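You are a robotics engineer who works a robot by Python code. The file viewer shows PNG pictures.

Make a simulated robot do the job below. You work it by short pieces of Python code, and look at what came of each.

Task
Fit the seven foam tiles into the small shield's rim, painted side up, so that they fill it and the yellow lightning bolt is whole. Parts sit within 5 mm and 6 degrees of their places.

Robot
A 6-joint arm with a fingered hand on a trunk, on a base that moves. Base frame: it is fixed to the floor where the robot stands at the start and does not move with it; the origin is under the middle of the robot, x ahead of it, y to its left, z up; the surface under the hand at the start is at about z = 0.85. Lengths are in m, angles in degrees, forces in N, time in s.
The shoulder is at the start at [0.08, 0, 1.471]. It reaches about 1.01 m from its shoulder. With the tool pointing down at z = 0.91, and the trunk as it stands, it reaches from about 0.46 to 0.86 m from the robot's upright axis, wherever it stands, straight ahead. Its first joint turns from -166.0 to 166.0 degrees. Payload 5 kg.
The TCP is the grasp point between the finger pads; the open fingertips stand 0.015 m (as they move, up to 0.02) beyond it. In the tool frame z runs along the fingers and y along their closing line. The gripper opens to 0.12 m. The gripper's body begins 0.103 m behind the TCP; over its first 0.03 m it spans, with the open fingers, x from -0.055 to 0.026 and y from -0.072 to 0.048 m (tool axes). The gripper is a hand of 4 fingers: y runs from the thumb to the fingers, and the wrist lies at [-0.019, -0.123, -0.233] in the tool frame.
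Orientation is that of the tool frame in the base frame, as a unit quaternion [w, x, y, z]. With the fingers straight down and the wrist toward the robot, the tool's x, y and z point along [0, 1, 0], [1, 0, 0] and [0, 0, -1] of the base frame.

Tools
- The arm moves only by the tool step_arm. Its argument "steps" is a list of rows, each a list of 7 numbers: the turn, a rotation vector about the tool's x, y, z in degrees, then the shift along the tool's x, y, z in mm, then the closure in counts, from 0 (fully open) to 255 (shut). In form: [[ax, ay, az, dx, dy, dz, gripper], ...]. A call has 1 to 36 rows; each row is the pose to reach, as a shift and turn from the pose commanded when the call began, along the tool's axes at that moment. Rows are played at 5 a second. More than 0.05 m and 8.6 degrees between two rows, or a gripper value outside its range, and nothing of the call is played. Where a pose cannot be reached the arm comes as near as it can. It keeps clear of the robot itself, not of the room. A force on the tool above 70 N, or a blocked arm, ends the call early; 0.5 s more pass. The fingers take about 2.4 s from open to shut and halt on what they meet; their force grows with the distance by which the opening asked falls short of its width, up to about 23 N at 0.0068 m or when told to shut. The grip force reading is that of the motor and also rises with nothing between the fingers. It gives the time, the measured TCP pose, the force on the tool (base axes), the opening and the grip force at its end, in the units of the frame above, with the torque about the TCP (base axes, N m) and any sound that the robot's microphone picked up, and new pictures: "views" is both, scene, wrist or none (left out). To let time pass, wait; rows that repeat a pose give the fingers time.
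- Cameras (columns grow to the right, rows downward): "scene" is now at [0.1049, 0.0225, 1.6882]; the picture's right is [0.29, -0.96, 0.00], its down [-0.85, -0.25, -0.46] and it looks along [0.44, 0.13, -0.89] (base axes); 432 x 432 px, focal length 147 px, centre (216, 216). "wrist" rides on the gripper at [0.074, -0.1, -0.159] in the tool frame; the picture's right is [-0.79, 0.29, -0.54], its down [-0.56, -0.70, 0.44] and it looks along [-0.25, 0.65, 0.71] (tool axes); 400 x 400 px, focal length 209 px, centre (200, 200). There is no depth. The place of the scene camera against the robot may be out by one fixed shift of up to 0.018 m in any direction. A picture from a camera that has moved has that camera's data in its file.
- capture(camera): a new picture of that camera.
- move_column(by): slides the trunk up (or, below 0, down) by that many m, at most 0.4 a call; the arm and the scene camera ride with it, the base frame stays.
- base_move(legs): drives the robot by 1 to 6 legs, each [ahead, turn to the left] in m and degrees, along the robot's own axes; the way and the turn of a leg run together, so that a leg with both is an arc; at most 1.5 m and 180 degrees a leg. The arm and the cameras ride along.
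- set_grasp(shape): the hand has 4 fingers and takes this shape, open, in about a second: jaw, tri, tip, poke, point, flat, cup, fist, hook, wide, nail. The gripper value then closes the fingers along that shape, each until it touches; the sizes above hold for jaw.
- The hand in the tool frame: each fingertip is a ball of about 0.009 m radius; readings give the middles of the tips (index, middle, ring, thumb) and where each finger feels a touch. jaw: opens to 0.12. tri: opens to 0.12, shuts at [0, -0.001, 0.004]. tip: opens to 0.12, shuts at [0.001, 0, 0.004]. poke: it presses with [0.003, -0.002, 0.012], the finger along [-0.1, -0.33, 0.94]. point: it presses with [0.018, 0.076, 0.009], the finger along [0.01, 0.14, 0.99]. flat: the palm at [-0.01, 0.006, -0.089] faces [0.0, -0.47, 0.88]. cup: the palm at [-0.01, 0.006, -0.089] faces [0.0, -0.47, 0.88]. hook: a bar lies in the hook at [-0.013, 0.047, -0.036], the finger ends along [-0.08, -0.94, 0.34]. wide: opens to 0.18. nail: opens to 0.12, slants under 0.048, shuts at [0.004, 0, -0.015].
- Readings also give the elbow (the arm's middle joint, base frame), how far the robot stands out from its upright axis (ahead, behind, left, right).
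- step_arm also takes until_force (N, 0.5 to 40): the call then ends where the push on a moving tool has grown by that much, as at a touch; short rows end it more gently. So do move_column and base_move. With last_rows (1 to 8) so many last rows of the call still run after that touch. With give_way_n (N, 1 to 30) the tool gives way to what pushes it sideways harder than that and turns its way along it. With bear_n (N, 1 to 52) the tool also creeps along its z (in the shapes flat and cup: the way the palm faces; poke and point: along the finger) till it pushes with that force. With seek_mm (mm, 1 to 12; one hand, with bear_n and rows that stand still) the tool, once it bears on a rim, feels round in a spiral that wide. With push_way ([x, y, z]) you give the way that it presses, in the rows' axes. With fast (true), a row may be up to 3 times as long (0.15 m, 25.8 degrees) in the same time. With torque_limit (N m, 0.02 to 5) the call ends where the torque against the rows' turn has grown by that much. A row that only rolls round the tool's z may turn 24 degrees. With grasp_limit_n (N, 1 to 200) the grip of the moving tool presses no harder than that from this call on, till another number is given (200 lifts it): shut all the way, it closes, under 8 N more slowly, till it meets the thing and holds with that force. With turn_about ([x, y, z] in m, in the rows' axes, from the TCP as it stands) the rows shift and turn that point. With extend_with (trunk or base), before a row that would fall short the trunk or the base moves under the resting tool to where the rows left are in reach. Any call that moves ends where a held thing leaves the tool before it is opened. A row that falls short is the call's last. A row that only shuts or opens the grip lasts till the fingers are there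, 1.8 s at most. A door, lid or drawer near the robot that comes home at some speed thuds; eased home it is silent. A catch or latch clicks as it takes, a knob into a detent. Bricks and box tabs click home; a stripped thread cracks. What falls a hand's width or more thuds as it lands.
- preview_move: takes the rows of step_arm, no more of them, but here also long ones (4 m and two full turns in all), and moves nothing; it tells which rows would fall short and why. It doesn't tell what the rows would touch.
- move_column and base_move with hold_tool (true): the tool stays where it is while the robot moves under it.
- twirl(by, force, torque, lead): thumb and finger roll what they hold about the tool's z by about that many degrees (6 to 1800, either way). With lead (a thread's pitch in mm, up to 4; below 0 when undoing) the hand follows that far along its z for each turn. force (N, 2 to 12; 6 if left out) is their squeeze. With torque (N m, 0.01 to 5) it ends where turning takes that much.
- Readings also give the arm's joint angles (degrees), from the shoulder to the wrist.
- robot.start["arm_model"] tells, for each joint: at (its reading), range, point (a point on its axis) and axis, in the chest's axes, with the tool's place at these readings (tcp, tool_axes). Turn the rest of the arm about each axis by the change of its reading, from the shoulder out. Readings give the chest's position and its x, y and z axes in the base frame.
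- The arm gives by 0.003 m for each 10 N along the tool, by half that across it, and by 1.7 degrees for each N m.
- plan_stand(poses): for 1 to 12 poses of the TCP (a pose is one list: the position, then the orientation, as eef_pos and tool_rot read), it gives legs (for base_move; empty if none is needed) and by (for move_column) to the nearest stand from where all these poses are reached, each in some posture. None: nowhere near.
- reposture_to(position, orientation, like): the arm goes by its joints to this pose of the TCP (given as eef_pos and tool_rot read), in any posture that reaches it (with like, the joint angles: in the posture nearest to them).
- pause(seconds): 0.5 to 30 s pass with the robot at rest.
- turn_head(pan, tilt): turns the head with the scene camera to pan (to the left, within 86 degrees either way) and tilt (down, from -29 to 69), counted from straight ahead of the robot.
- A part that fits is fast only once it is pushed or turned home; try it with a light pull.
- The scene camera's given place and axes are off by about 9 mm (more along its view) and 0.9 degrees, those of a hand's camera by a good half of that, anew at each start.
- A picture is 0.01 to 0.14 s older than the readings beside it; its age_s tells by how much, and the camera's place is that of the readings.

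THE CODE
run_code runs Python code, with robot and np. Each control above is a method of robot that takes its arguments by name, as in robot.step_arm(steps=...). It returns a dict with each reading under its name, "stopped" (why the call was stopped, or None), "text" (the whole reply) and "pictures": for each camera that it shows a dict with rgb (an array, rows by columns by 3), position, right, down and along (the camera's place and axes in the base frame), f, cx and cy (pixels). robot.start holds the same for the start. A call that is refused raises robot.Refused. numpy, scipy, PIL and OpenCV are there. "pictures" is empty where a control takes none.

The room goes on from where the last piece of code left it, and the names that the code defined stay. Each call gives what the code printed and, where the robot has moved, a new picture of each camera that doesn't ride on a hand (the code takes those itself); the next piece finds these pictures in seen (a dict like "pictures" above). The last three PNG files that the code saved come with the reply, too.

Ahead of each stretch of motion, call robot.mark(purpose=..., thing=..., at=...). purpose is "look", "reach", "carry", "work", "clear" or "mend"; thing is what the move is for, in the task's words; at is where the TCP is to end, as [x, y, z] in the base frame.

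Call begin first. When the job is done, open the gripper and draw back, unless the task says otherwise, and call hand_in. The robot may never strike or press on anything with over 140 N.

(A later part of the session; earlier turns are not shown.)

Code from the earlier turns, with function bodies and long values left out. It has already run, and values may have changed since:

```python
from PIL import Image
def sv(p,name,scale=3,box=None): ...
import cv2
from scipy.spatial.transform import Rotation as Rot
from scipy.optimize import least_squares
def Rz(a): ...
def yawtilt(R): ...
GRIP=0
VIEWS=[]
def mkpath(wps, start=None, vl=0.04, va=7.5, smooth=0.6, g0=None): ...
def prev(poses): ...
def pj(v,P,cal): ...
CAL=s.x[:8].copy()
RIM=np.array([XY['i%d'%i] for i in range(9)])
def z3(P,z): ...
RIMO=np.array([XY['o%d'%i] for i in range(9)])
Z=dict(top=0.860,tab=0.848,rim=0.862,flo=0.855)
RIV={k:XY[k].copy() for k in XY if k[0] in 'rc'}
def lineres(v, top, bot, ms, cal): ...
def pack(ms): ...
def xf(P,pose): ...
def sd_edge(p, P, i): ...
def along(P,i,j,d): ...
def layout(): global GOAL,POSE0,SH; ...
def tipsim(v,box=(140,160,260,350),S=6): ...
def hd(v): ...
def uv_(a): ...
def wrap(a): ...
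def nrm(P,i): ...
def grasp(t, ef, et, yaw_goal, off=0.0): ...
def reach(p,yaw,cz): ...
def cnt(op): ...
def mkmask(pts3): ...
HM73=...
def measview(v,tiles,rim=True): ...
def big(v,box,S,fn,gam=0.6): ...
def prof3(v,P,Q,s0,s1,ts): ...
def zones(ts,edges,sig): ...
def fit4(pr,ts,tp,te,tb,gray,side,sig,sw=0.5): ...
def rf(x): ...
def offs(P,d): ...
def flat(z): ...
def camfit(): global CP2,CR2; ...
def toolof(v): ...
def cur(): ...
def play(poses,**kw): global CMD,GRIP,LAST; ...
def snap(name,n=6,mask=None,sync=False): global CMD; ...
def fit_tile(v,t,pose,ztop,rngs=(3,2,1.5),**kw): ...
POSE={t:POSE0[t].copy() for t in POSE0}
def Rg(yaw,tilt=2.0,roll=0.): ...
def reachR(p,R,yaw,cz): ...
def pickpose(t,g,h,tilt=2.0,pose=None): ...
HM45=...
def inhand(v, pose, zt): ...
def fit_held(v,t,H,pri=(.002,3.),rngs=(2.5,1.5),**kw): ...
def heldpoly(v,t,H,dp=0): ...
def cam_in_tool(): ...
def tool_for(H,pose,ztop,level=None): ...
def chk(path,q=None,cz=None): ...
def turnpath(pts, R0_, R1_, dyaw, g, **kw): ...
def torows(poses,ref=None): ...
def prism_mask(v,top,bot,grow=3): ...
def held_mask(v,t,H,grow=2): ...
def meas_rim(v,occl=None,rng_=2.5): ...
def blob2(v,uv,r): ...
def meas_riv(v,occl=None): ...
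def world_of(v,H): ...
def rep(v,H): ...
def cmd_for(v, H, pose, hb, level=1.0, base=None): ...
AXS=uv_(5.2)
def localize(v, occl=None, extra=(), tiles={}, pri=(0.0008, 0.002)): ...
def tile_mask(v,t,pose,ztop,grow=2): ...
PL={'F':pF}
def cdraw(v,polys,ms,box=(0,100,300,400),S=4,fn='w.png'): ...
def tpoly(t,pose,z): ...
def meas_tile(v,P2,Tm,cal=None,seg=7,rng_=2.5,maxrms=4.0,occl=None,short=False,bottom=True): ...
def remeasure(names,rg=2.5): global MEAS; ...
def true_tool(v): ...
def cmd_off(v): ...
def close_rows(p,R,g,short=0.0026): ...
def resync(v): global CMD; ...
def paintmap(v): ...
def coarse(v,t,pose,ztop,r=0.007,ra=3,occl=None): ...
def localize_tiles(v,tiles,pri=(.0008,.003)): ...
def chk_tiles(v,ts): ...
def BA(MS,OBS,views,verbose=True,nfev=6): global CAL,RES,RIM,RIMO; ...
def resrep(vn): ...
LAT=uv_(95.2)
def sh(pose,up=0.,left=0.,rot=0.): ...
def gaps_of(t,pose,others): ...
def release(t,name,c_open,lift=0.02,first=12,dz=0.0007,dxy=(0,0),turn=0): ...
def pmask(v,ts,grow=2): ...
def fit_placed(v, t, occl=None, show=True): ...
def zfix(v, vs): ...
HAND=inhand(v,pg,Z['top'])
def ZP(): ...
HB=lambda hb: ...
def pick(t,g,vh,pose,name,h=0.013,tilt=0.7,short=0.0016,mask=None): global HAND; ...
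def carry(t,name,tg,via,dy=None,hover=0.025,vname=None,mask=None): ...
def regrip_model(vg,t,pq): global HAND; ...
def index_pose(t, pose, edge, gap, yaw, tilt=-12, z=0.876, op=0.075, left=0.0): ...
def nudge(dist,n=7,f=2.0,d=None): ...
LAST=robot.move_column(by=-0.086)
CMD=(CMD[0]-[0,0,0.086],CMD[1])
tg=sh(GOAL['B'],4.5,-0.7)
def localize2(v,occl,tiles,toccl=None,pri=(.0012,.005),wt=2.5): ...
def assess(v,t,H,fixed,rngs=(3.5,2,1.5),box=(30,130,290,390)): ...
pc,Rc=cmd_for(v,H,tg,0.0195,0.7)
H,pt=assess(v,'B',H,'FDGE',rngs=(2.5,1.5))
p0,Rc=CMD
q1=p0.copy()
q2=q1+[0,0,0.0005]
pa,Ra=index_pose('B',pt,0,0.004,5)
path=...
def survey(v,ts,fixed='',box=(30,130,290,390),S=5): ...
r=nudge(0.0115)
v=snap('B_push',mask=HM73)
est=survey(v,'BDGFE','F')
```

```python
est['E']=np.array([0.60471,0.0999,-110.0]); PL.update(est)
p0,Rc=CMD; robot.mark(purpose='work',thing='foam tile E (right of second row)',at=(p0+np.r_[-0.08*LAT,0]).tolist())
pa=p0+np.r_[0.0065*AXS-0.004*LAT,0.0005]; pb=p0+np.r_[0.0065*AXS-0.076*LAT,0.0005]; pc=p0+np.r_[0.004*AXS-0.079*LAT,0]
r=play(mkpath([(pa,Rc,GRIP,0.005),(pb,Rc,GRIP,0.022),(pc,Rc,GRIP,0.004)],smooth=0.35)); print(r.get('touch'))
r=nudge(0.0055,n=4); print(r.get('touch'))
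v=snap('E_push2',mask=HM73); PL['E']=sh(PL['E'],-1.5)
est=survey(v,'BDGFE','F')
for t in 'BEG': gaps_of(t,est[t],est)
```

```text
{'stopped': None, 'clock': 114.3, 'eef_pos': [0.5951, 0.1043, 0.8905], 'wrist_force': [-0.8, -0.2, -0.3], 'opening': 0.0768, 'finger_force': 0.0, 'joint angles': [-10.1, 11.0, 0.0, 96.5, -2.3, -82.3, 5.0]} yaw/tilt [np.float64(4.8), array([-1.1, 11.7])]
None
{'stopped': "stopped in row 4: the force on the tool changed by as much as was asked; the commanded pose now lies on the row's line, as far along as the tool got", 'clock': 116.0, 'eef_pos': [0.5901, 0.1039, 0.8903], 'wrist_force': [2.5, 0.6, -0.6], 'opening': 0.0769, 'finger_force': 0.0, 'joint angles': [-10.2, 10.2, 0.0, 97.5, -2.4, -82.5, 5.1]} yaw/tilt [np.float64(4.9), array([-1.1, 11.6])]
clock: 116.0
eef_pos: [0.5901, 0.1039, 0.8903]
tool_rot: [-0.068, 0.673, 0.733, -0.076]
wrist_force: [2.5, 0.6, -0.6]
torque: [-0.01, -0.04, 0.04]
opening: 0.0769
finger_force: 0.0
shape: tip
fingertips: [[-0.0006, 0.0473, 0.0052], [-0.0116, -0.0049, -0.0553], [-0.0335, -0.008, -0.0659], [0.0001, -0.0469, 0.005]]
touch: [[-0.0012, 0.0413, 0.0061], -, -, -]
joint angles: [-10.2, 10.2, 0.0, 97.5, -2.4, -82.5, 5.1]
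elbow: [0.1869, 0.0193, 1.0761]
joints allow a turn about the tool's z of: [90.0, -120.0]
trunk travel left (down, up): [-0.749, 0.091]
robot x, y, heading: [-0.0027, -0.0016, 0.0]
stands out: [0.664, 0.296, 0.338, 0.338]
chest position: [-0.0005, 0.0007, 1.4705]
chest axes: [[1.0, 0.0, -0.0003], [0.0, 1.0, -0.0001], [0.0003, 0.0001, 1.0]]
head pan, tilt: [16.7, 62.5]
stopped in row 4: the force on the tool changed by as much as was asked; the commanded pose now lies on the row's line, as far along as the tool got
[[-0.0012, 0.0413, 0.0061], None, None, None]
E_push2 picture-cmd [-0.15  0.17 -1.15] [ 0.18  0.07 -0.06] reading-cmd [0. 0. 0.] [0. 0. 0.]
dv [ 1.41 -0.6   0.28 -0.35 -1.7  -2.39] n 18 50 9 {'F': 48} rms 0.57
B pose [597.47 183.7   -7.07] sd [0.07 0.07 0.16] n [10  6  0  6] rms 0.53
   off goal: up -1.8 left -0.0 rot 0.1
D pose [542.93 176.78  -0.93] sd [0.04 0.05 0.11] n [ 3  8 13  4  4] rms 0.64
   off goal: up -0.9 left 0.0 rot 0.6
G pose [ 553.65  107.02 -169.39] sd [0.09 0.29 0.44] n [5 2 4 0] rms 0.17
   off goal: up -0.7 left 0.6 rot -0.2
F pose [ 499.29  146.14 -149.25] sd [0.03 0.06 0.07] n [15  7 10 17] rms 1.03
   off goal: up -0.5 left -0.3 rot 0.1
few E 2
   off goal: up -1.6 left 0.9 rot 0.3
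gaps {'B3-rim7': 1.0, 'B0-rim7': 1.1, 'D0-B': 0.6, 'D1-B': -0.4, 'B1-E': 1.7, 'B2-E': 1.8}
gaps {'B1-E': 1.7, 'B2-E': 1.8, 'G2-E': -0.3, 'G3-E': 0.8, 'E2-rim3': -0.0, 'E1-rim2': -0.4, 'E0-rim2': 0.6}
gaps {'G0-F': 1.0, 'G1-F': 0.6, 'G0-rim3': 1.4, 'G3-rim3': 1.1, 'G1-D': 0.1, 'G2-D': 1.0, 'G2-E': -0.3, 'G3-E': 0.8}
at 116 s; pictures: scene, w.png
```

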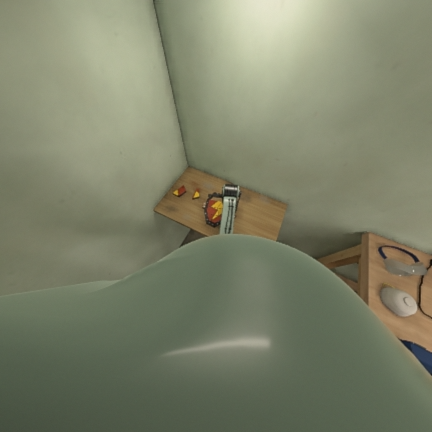

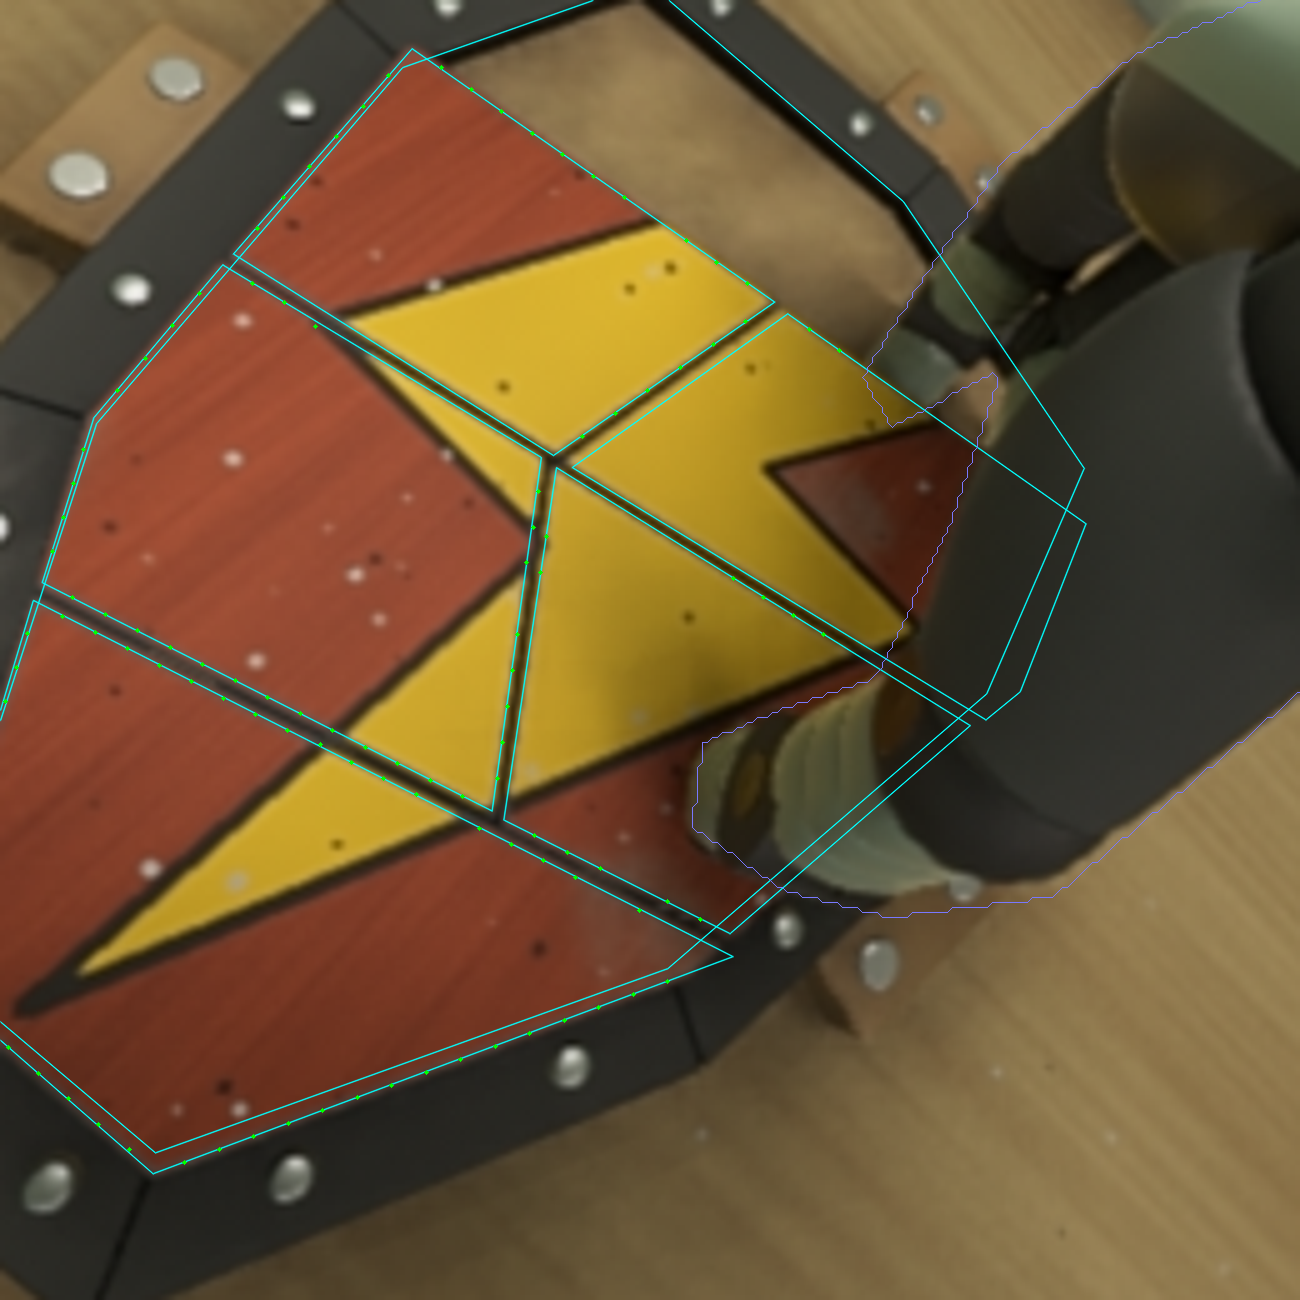

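```python
import time
def plan_img(fn='plan.png',S=4000,extra=[]):
    x1,y1=0.72,0.52; W,Hh=int(0.50*S*0.6),int(0.30*S*0.6); s=S*0.6
    im=np.full((Hh,W,3),255,np.uint8)
    f=lambda P:np.round(np.c_[(y1-P[:,1])*s,(x1-P[:,0])*s]).astype(np.int32)
    cv2.polylines(im,[f(RIM)],True,(0,0,0),1)
    for t in 'ABCDEFG':
        ps=[PL[t]] if t in PL else [GOAL[t],POSE[t]]
        for p in ps:
            P=xf(SH[t],p); cv2.polylines(im,[f(P)],True,(0,0,255) if t in PL else (255,0,0),1)
            cv2.putText(im,t,tuple(f(p[None,:2])[0].tolist()),0,0.6,(0,0,0),1)
            if t not in PL:
                for i,q in enumerate(f(P)): cv2.putText(im,str(i),tuple(q.tolist()),0,0.45,(0,120,0),1)
    for P,c in extra:
        for q in f(np.atleast_2d(P)): cv2.circle(im,tuple(q.tolist()),int(0.009*s),c,1)
    Image.fromarray(im).save(fn)
ex=[]
for t,g,c in [('A',grasp('A',3,1,183.6),(255,0,255)),('A',grasp('A',1,3,3.6),(0,160,160)),('C',grasp('C',4,1,-7),(200,120,0))]:
    print(t,g)
    for p in (GOAL[t],POSE[t]):
        a=np.radians(g['a']+p[2]); d=np.array([np.cos(a),np.sin(a)]); cc=xf(g['c'],p)
        ex+=[(cc+d*(g['w']/2+0.009),c),(cc-d*(g['w']/2+0.009),c)]
plan_img(extra=ex)
sv(VIEWS[-1],'last.png',2)
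```

```text
A {'c': array([-0.00103099, -0.00150551]), 'a': np.float64(63.150930372024476), 'w': np.float64(0.0495329673094322), 'info': 'fric 2 -2 margins [49.3 51.8] [29.9 35.6]'}
A {'c': array([-0.00103099, -0.00150551]), 'a': np.float64(-116.84906962797552), 'w': np.float64(0.04953296730943221), 'info': 'fric -2 2 margins [29.9 35.6] [49.3 51.8]'}
C {'c': array([ 0.00205302, -0.00142836]), 'a': np.float64(99.48290959440926), 'w': np.float64(0.03368421122256779), 'info': 'fric -12 13 margins [37.3 44.8] [47.  19.8]'}
at 116 s; pictures: plan.png, last.png
```

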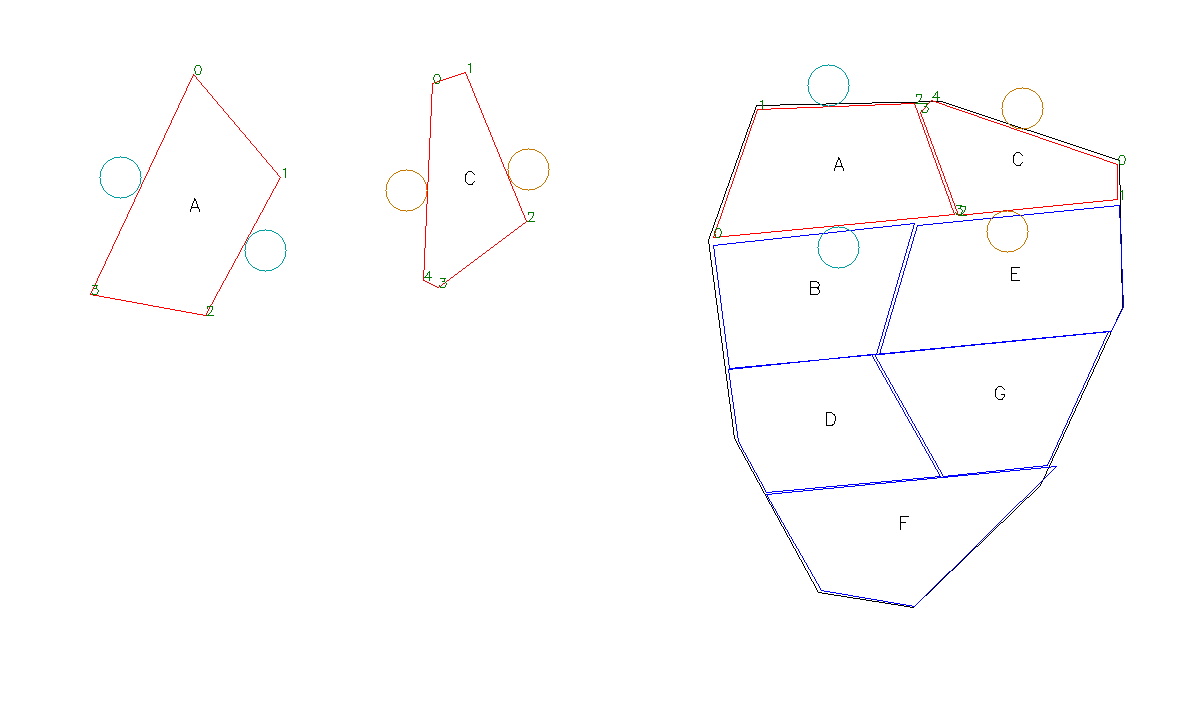

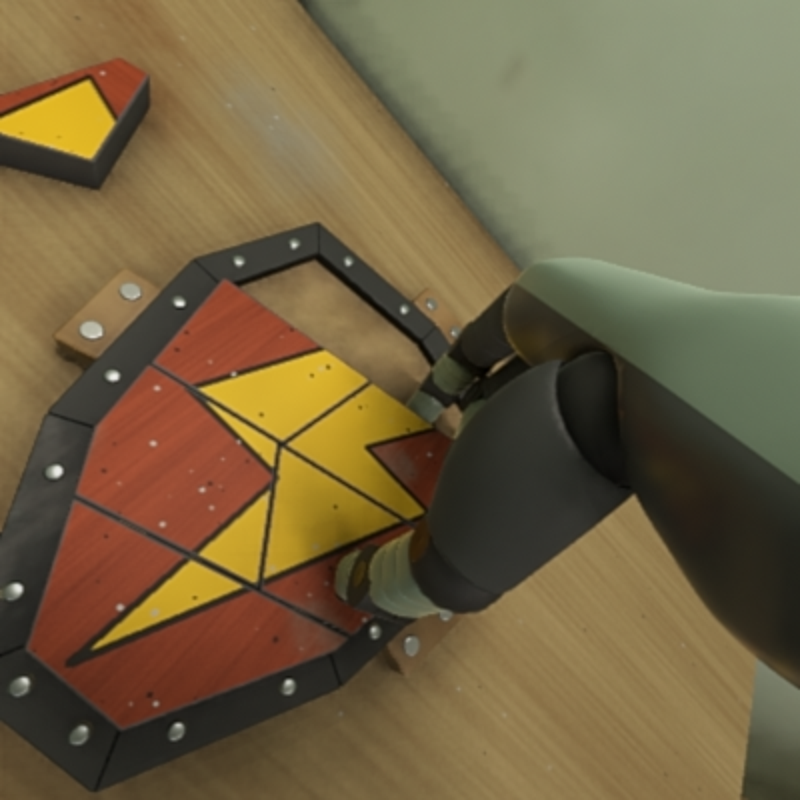

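```python
for t in 'BDGF': PL[t]=(PL[t]+est[t])/2 if t!='B' else est[t].copy()
PL['E']=np.array([0.6030,0.1008,-110.2])
gA=grasp('A',3,1,183.6)
p,R=pickpose('A',gA,0.013,0.7); ph=p+[0,0,0.030]; print(p,yawtilt(R))
p0,Rc=CMD; b=np.r_[AXS*0.0055,0]
dy=wrap(yawtilt(R)[0]-yawtilt(Rc)[0]); print(dy)
path=turnpath([(p0+b,0,0.003),(p0+b*1.1+[0,0,0.028],0,0.018),(np.array([0.612,0.30,0.935]),0.75,0.045),(ph+[-0.006,-0.025,0.016],1,0.04),(ph,1,0.022)],Rc,R,dy,GRIP,va=7.9)
prev(path); chk(path)
def wall_y(x): return 0.56+(x-0.38)*(0.515-0.56)/(0.70-0.38)
def wallgap(path):
    out=[]
    for p_,R_,g_ in path:
        op=0.12*(1-g_/255)
        pts=np.array([[0.074,-0.1,-0.159],[0.008,op/2+0.018,0],[0.029,0.05,-0.1],[-0.06,0.05,-0.1],[0.029,op/2+0.025,-0.05],[-0.019,-0.123,-0.233]])
        W=p_+pts@R_.T; out.append(wall_y(W[:,0])-W[:,1])
    return np.round(np.min(out,0)*1e3)
print(wallgap(path))
```

```text
[0.63152696 0.43984    0.86814481] (np.float64(63.15093037202448), array([ 0.62453954, -0.31614927]))
58.26378637428431
15 every row is in reach
fingertips at the last pose, as now bent (base frame): [[0.655, 0.482, 0.894], [0.639, 0.429, 0.954], [0.658, 0.416, 0.964], [0.611, 0.397, 0.894]]
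[[  0.591   0.104   0.89    5.     97.     -2.    -82.      5.      0.   ]
 [  0.594   0.104   0.891   5.     97.     -2.    -83.      5.      0.   ]
 [  0.596   0.105   0.899   5.     98.     -2.    -84.      5.      0.1  ]
 [  0.596   0.11    0.913   6.     99.     -2.    -86.      4.      0.   ]
 [  0.599   0.134   0.92   12.     99.     -0.    -85.      1.      0.   ]
 [  0.601   0.167   0.924  19.     98.      3.    -83.     -4.      0.   ]
 [  0.604   0.202   0.927  27.     96.      5.    -82.     -9.      0.   ]
 [  0.607   0.236   0.93   34.     94.      8.    -80.    -14.      0.   ]
 [  0.61    0.27    0.932  42.     91.     12.    -78.    -19.      0.   ]
 [  0.613   0.306   0.932  49.     87.     14.    -76.    -24.      0.   ]
 [  0.617   0.343   0.927  54.     81.     17.    -73.    -28.      0.   ]
 [  0.622   0.381   0.92   59.     74.     19.    -69.    -32.      0.   ]
 [  0.626   0.414   0.912  62.     66.     21.    -65.    -35.      0.   ]
 [  0.63    0.433   0.903  63.     60.     21.    -62.    -36.      0.   ]
 [  0.632   0.44    0.898  63.     57.     21.    -60.    -37.      0.   ]]
[158.  29.  29.  58.  16. 211.]
at 116 s; pictures: scene
```

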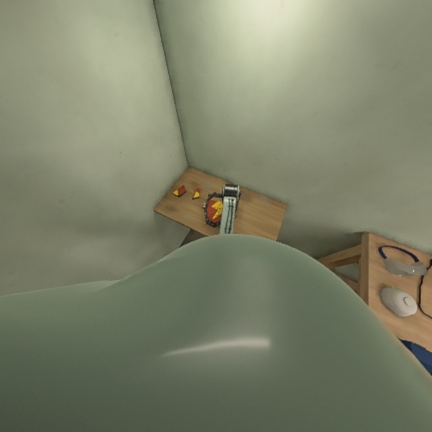

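```python
robot.mark(purpose='reach',thing='foam tile A (top left of the shield)',at=p.tolist())
r=play(path); print(r.get('touch'))
vA=snap('A_hover',mask=HM73); resync(vA)
pA=coarse(vA,'A',POSE['A'],Z['top']); print(pA)
pA,ms,sd=fit_tile(vA,'A',pA,Z['top'])
cdraw(vA,[tpoly('A',pA,Z['top'])],ms,box=(60,120,300,360),S=5); sv(vA,'full.png',2)
```

```text
{'stopped': None, 'clock': 119.5, 'eef_pos': [0.6326, 0.439, 0.8976], 'wrist_force': [-0.1, 0.1, 0.4], 'opening': 0.0778, 'finger_force': 0.1, 'joint angles': [-31.8, 34.6, 0.0, 57.4, 21.4, -60.5, -36.5]} yaw/tilt [np.float64(63.0), array([ 0.6, -0.1])]
None
A_hover picture-cmd [ 0.2  -0.75  0.3 ] [-0.1   0.24 -0.1 ] reading-cmd [ 1.07 -0.84 -0.54] [-0.07  0.18 -0.11]
[ 0.63191087  0.44217432 -2.        ]
A pose [631.66 441.44  -0.06] sd [0.12 0.11 0.23] n [0 5 5 9] rms 0.80
at 119 s; pictures: scene, w.png, full.png
```

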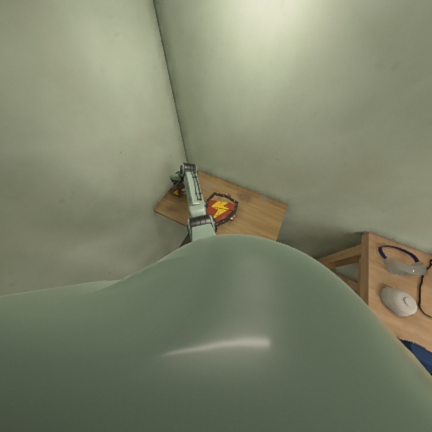

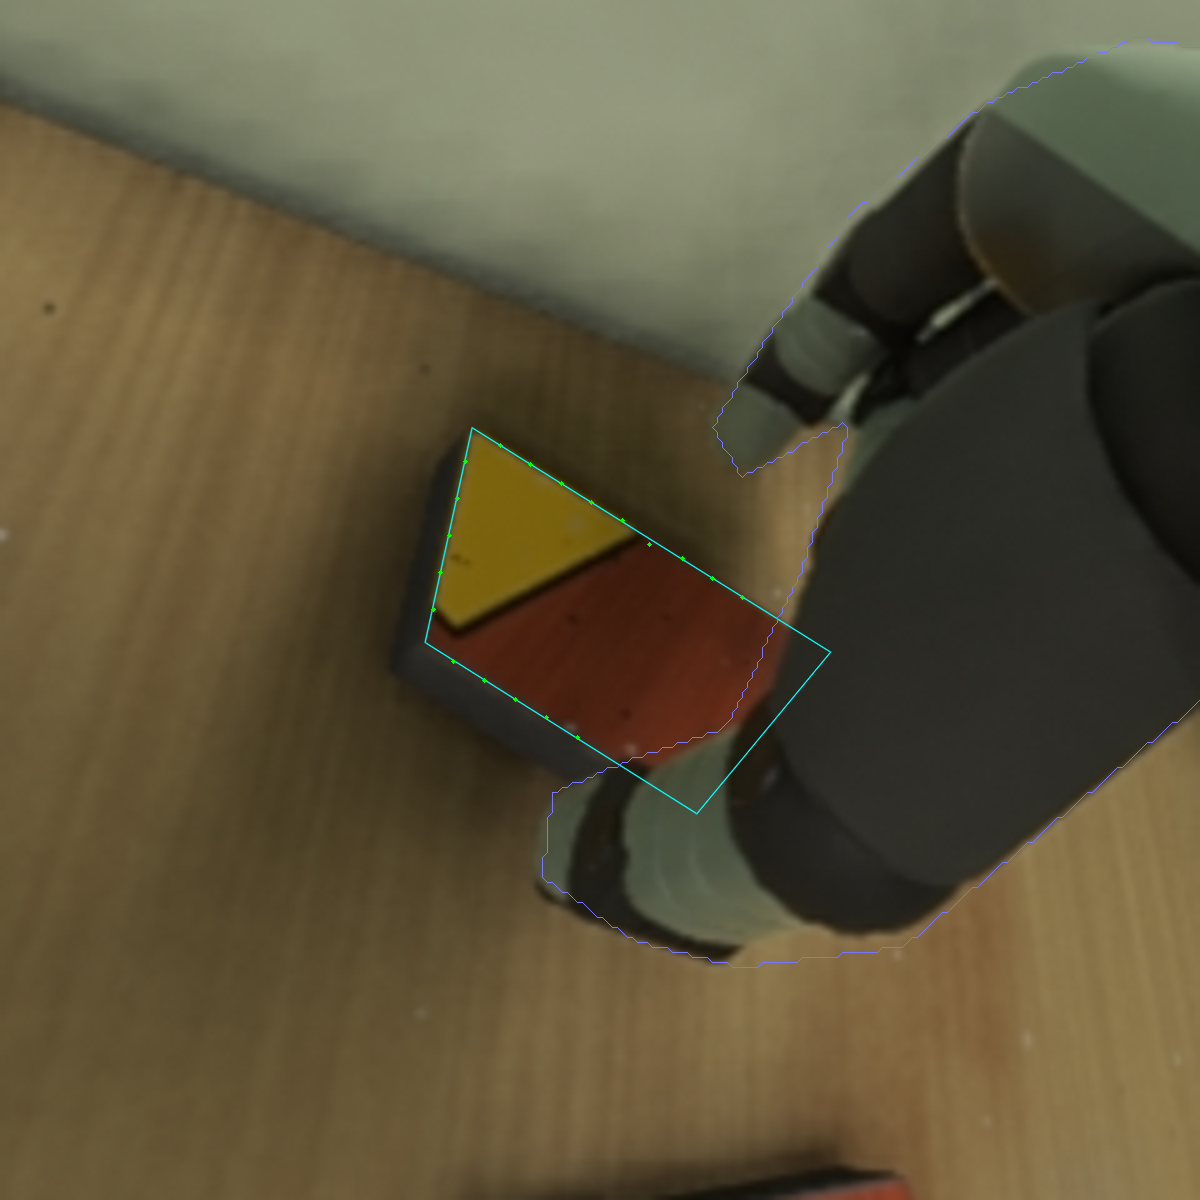

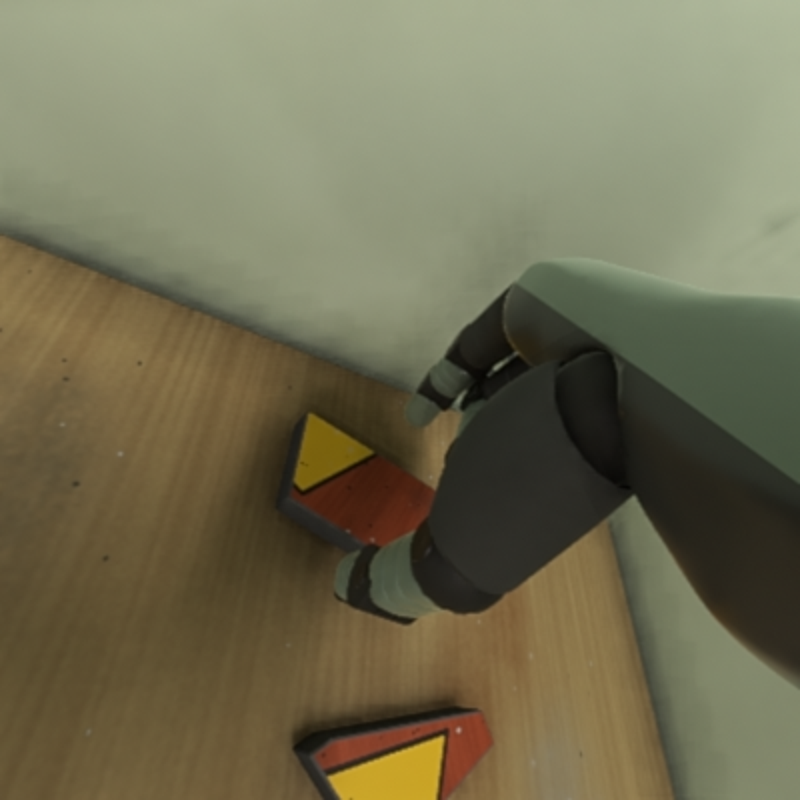

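```python
vg,pq=pick('A',gA,vA,pA,'A_grip',mask=HM45)
print(LAST['opening'],LAST['finger_force'],GRIP)
```

```text
{'stopped': None, 'clock': 120.6, 'eef_pos': [0.6328, 0.4399, 0.8685], 'wrist_force': [-0.1, 0.0, 0.2], 'opening': 0.0778, 'finger_force': 0.1, 'joint angles': [-31.8, 35.4, 0.0, 50.8, 22.8, -55.1, -38.9]} yaw/tilt [np.float64(62.9), array([ 0.6, -0.3])]
{'stopped': None, 'clock': 123.7, 'eef_pos': [0.633, 0.4401, 0.8685], 'wrist_force': [-0.1, 0.6, 1.0], 'opening': 0.0451, 'finger_force': 2.4, 'joint angles': [-31.9, 35.4, 0.0, 50.7, 22.8, -55.0, -39.0]} yaw/tilt [np.float64(62.9), array([ 0.6, -0.3])]
[[-0.0007, 0.0319, 0.0049], [-0.0098, -0.0044, -0.0587], [-0.0332, -0.0096, -0.0677], [0.0002, -0.0348, 0.004]] [[-0.0005, 0.0243, 0.0055], None, None, [0.0001, -0.026, 0.0033]]
A_grip picture-cmd [ 0.72  0.34 -0.47] [-0.04  0.31 -0.13] reading-cmd [1.29 0.04 0.36] [ 0.02  0.05 -0.16]
z fix 0.43
A pose [632.47 442.01   0.04] sd [0.18 0.27 0.54] n [0 3 5 4] rms 0.19
0.0451 2.4 156
at 124 s; pictures: scene, w.png
```

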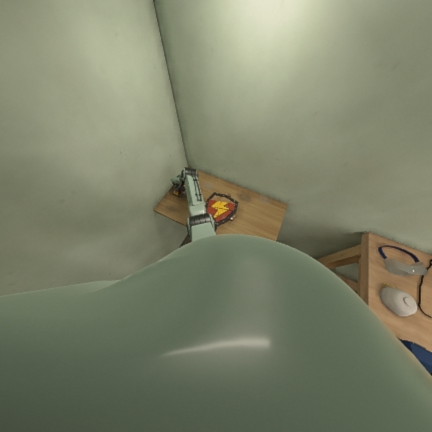

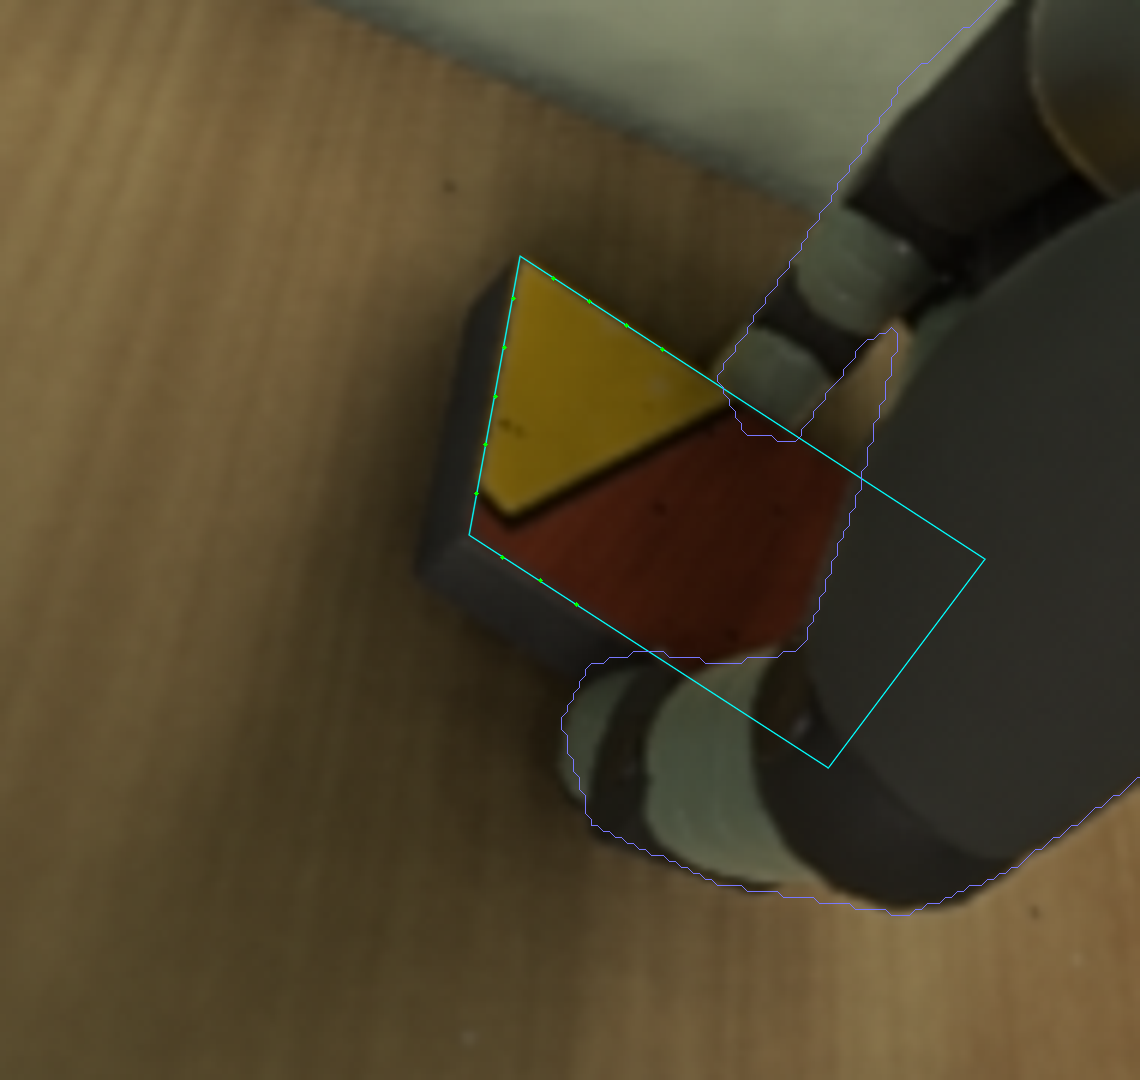

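```python
p0,Rc=CMD
spot=np.array([0.525,0.352]); th=57.
R1=Rz(th)@Rc; p1=np.r_[spot,p0[2]+0.0008]
pathA=turnpath([(p0+[-0.002,-0.002,0.012],0,0.012),((p0+p1)/2+[0,0.003,0.026],0.5,0.04),(p1+[0.004,0.003,0.012],1,0.04),(p1,1,0.008)],Rc,R1,th,GRIP,va=7.9)
prev(pathA); chk(pathA); print(wallgap(pathA))
# the regrip, for a check only
R2=Rg(wrap(63.15+th-180),0.7)
seq=[(p1+[0,0,0.032],Rz(-a)@R1,96) for a in np.linspace(0,180,13)]+[(p1,R2,96)]
chk(pathA[::3]+seq); print(wallgap(seq))
pv=robot.preview_move(steps=torows(pathA[::2]+seq)); print(pv['text'][:700])
```

```text
12 every row is in reach
fingertips at the last pose, as now bent (base frame): [[0.509, 0.379, 0.865], [0.537, 0.354, 0.927], [0.558, 0.36, 0.937], [0.542, 0.322, 0.865]]
[[  0.631   0.439   0.872  63.     52.     23.    -56.    -39.      0.1  ]
 [  0.625   0.435   0.88   66.     55.     24.    -59.    -41.      0.   ]
 [  0.614   0.426   0.884  72.     58.     27.    -63.    -48.      0.   ]
 [  0.601   0.416   0.888  79.     59.     30.    -68.    -55.      0.   ]
 [  0.587   0.406   0.892  87.     61.     33.    -74.    -62.      0.   ]
 [  0.574   0.395   0.892  94.     61.     35.    -78.    -69.      0.   ]
 [  0.561   0.384   0.89  101.     61.     36.    -83.    -76.      0.   ]
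 [  0.548   0.372   0.886 109.     60.     37.    -87.    -83.      0.   ]
 [  0.536   0.361   0.882 116.     60.     38.    -91.    -89.      0.   ]
 [  0.529   0.355   0.877 120.     59.     38.    -93.    -93.      0.   ]
 [  0.526   0.353   0.872 120.     59.     38.    -93.    -93.      0.   ]
 [  0.525   0.352   0.869 120.     58.     38.    -92.    -94.      0.   ]]
[159.  44.  30.  58.  31. 212.]
[[   0.631    0.439    0.872   63.      52.      23.     -56.     -39.       0.1  ]
 [   0.601    0.416    0.888   79.      59.      30.     -68.     -55.       0.   ]
 [   0.561    0.384    0.89   101.      61.      36.     -83.     -76.       0.   ]
 [   0.529    0.355    0.877  120.      59.      38.     -93.     -93.       0.   ]
 [   0.525    0.352    0.901  120.      65.      38.     -97.     -90.       0.   ]
 [   0.525    0.352    0.901  105.      74.      37.     -91.     -76.       0.1  ]
 [   0.525    0.352    0.901   90.      82.      34.     -84.     -62.       0.1  ]
 [   0.525    0.352    0.901   75.      88.      27.     -78.     -47.       0.   ]
 [   0.525    0.352    0.901   60.      93.      19.     -72.     -30.       0.   ]
 [   0.525    0.352    0.901   45.      96.       7.     -69.     -11.       0.   ]
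 [   0.525    0.352    0.901   30.      97.      -5.     -69.       8.       0.   ]
 [   0.525    0.352    0.901   15.      96.     -17.     -72.      28.       0.   ]
 [   0.525    0.352    0.901    0.      93.     -27.     -78.      45.       0.   ]
 [   0.525    0.352    0.901  -15.      88.     -33.     -86.      61.       0.   ]
 [   0.525    0.352    0.901  -30.      82.     -37.     -94.      75.       0.   ]
 [   0.525    0.352    0.901  -45.      74.     -38.    -101.      89.       0.1  ]
 [   0.525    0.352    0.901  -60.      65.     -37.    -107.     103.       0.   ]
 [   0.525    0.352    0.869  -60.      59.     -36.    -102.     107.       0.   ]]
[ 60. 131. 131. 111. 119.  99.]
every row is in reach
fingertips at the last pose, as now bent (base frame): [[0.54, 0.325, 0.865], [0.513, 0.351, 0.927], [0.491, 0.344, 0.937], [0.507, 0.383, 0.865]]
at 124 s; pictures: scene
```

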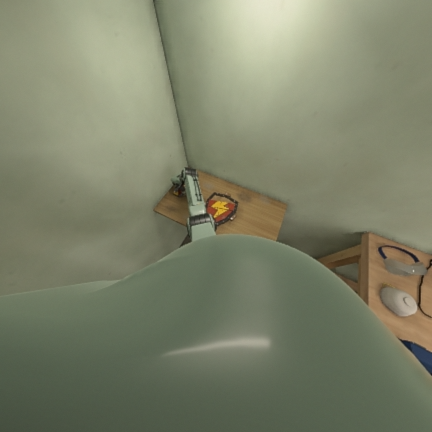

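```python
spot=np.array([0.525,0.342]); th=64.
R1=Rz(th)@Rc; p1=np.r_[spot,p0[2]+0.0008]
pathA=turnpath([(p0+[-0.002,-0.002,0.012],0,0.012),((p0+p1)/2+[-0.003,0.005,0.026],0.5,0.04),(p1+[0.004,0.003,0.012],1,0.04),(p1,1,0.007)],Rc,R1,th,GRIP,va=7.9)
pv=robot.preview_move(steps=torows(pathA))['text']; assert pv.startswith('every'),pv
robot.mark(purpose='carry',thing='foam tile A (set down to grip it from the other side)',at=p1.tolist())
r=play(pathA); print(r.get('touch'))
v1=snap('A_down',mask=HM45)
pt=rep(v1,HAND)
pA2,ms,sd=fit_tile(v1,'A',pt,Z['top'])
cdraw(v1,[tpoly('A',pA2,Z['top'])],ms,box=(60,120,300,360),S=4)
```

```text
{'stopped': None, 'clock': 126.8, 'eef_pos': [0.5234, 0.343, 0.8694], 'wrist_force': [-0.3, -0.5, -0.8], 'opening': 0.0462, 'finger_force': 0.1, 'joint angles': [-25.2, 32.7, 0.0, 55.7, 37.2, -95.8, -100.2]} yaw/tilt [np.float64(126.9), array([0.8, 0.4])]
[[-0.0003, 0.0225, 0.005], None, None, [-0.0012, -0.0257, 0.0041]]
A_down picture-cmd [-1.87 -0.68 -0.03] [ 0.19 -0.07 -0.34] reading-cmd [-1.6   1.    0.46] [ 0.27 -0.02 -0.15]
tile at [521.7  342.06 870.38] yaw 63.83 normal [-0.18 -0.48] bottom over floor -10.0
Traceback (most recent call last):
  File "code25", line 6, in fit_tile
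    ms=meas_tile(v,P,lambda p,dp:z3(xf(p,pose),ztop-dp),rng_=rg,**kw)
  File "code42", line 7, in meas_tile
    top=Tm(pa,0)
  File "code25", line 6, in <lambda>
    ms=meas_tile(v,P,lambda p,dp:z3(xf(p,pose),ztop-dp),rng_=rg,**kw)
                                    ~~^^^^^^^^
  File "code15", line 5, in xf
    def xf(P,pose): return P@R2(pose[2]).T+pose[:2]
                             ~~^^^^^^^^^
TypeError: 'numpy.ndarray' object is not callable
at 127 s; pictures: scene
```

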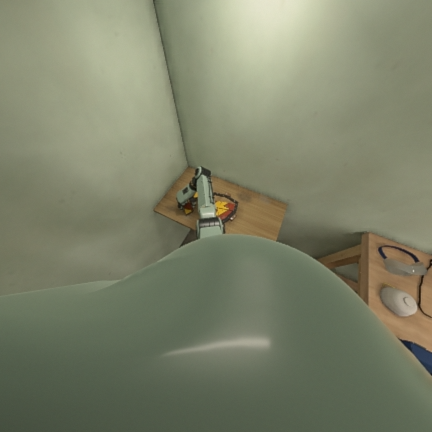

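```python
def R2(a):
    a=np.radians(a); return np.array([[np.cos(a),-np.sin(a)],[np.sin(a),np.cos(a)]])
import dis,types
mine=set('n f t ex g c p a d cc gA R ph p0 Rc b dy path r vA pA ms sd vg pq spot th R1 p1 pathA seq pv v1 pt ps'.split())
def gl(co):
    s={i.argval for i in dis.get_instructions(co) if i.opname=='LOAD_GLOBAL'}
    for k in co.co_consts:
        if isinstance(k,types.CodeType): s|=gl(k)
    return s
USED=set()
for k_,f_ in list(globals().items()):
    if isinstance(f_,types.FunctionType) and f_.__globals__ is globals():
        u_=gl(f_.__code__); USED|=u_
        if u_&mine: print(k_,u_&mine)
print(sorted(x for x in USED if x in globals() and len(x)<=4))
print(xf(SH['A'],GOAL['A']))
pA2,ms,sd=fit_tile(v1,'A',pt,Z['top'])
cdraw(v1,[tpoly('A',pA2,Z['top'])],ms,box=(60,120,300,360),S=4)
```

```text
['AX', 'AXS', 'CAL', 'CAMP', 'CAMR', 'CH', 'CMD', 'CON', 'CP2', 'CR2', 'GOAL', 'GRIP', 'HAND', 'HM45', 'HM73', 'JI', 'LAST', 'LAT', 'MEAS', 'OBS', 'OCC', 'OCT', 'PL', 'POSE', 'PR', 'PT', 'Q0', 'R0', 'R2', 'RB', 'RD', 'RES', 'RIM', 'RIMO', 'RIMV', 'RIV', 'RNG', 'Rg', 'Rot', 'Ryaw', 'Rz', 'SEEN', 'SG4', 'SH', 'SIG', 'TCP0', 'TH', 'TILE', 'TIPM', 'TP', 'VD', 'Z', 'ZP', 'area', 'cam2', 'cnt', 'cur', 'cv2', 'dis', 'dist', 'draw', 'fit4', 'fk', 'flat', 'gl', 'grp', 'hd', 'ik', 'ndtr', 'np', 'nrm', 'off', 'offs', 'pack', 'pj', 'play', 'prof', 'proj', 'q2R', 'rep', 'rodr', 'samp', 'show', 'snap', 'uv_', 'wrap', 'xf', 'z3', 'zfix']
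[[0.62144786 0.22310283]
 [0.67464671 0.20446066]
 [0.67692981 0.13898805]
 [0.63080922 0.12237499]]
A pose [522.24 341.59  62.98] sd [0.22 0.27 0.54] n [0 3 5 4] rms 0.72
at 127 s; pictures: w.png
```

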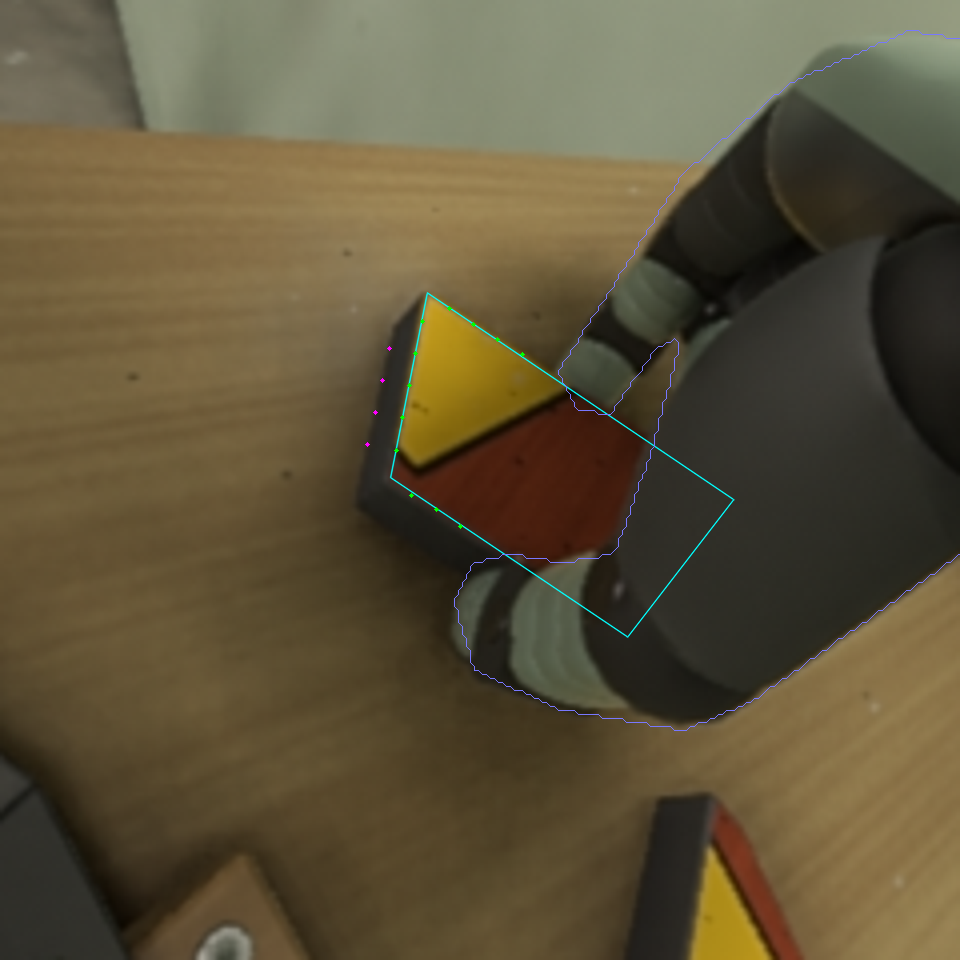

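```python
gA2=grasp('A',1,3,3.6)
poseA=np.array([0.5220,0.3418,63.3])
pp2,Rp2=pickpose('A',gA2,0.013,0.7,poseA); ph2=pp2+[0,0,0.027]
p0,Rc=CMD; g0=GRIP; dyaw=wrap(yawtilt(Rp2)[0]-yawtilt(Rc)[0]); dyaw=dyaw-360 if dyaw>0 else dyaw; print(dyaw)
rel=[(p0,Rc,g0-14),(p0+[0,0,0.0005],Rc,g0-34)]
def turnpath2(pts,Ra,Rb,dyaw,start,g0,**kw):
    rest=Rot.from_matrix((Rz(dyaw)@Ra).T@Rb).as_rotvec(); wps=[]; pp,ff,gg=start,0.,g0
    for p_,f_,vl_,g1 in pts:
        p_=np.array(p_,float); n_=max(1,int(abs((f_-ff)*dyaw)//60)+1)
        for k in range(1,n_+1):
            fk_=ff+(f_-ff)*k/n_; wps.append((pp+(p_-pp)*k/n_,Rz(dyaw*fk_)@Ra@Rot.from_rotvec(rest*fk_).as_matrix(),gg+(g1-gg)*k/n_,vl_))
        pp,ff,gg=p_,f_,g1
    return mkpath(wps,start=(start,Ra),g0=g0,**kw)
path=rel+turnpath2([(p0+[0,0,0.012],0.0,0.01,96),(p0+[0,0,0.031],0.08,0.012,96),(ph2+[0,0,0.005],0.85,0.03,96),(ph2,1,0.03,96)],Rc,Rp2,dyaw,p0+[0,0,0.0005],g0-34,va=8.2,smooth=0.5)
print(len(path)); pv=robot.preview_move(steps=torows(path))['text']; print(pv[:200]); print(wallgap(path)); assert pv.startswith('every')
robot.mark(purpose='reach',thing='foam tile A (grip it anew from the other side)',at=pp2.tolist())
r=play(path); print(r.get('touch'))
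vA2=snap('A_hover2',mask=HM73)
pA2=coarse(vA2,'A',poseA,Z['top']); print(pA2)
pA2,ms,sd=fit_tile(vA2,'A',pA2,Z['top'])
cdraw(vA2,[tpoly('A',pA2,Z['top'])],ms,box=(60,120,300,360),S=4); sv(vA2,'full.png',2)
```

```text
-180.64177368698654
27
every row is in reach
fingertips at the last pose, as now bent (base frame): [[0.541, 0.315, 0.891], [0.51, 0.338, 0.952], [0.491, 0.327, 0.962], [0.502, 0.368, 0.891]]
[ 75. 142. 142. 120. 130. 123.]
{'stopped': None, 'clock': 133.6, 'eef_pos': [0.5236, 0.339, 0.8957], 'wrist_force': [0.5, -0.6, 0.3], 'opening': 0.073, 'finger_force': 0.1, 'joint angles': [-50.7, 25.9, 0.0, 71.5, -37.9, -104.6, 97.0]} yaw/tilt [np.float64(-53.9), array([-0.5, -0.6])]
None
A_hover2 picture-cmd [0.38 0.31 0.13] [ 0.06 -0.23 -0.23] reading-cmd [ 0.86 -0.55  0.56] [ 0.05 -0.24 -0.34]
[ 0.523   0.3418 61.3   ]
A pose [523.68 342.3   62.83] sd [0.12 0.11 0.22] n [6 6 0 7] rms 0.62
at 134 s; pictures: scene, w.png, full.png
```

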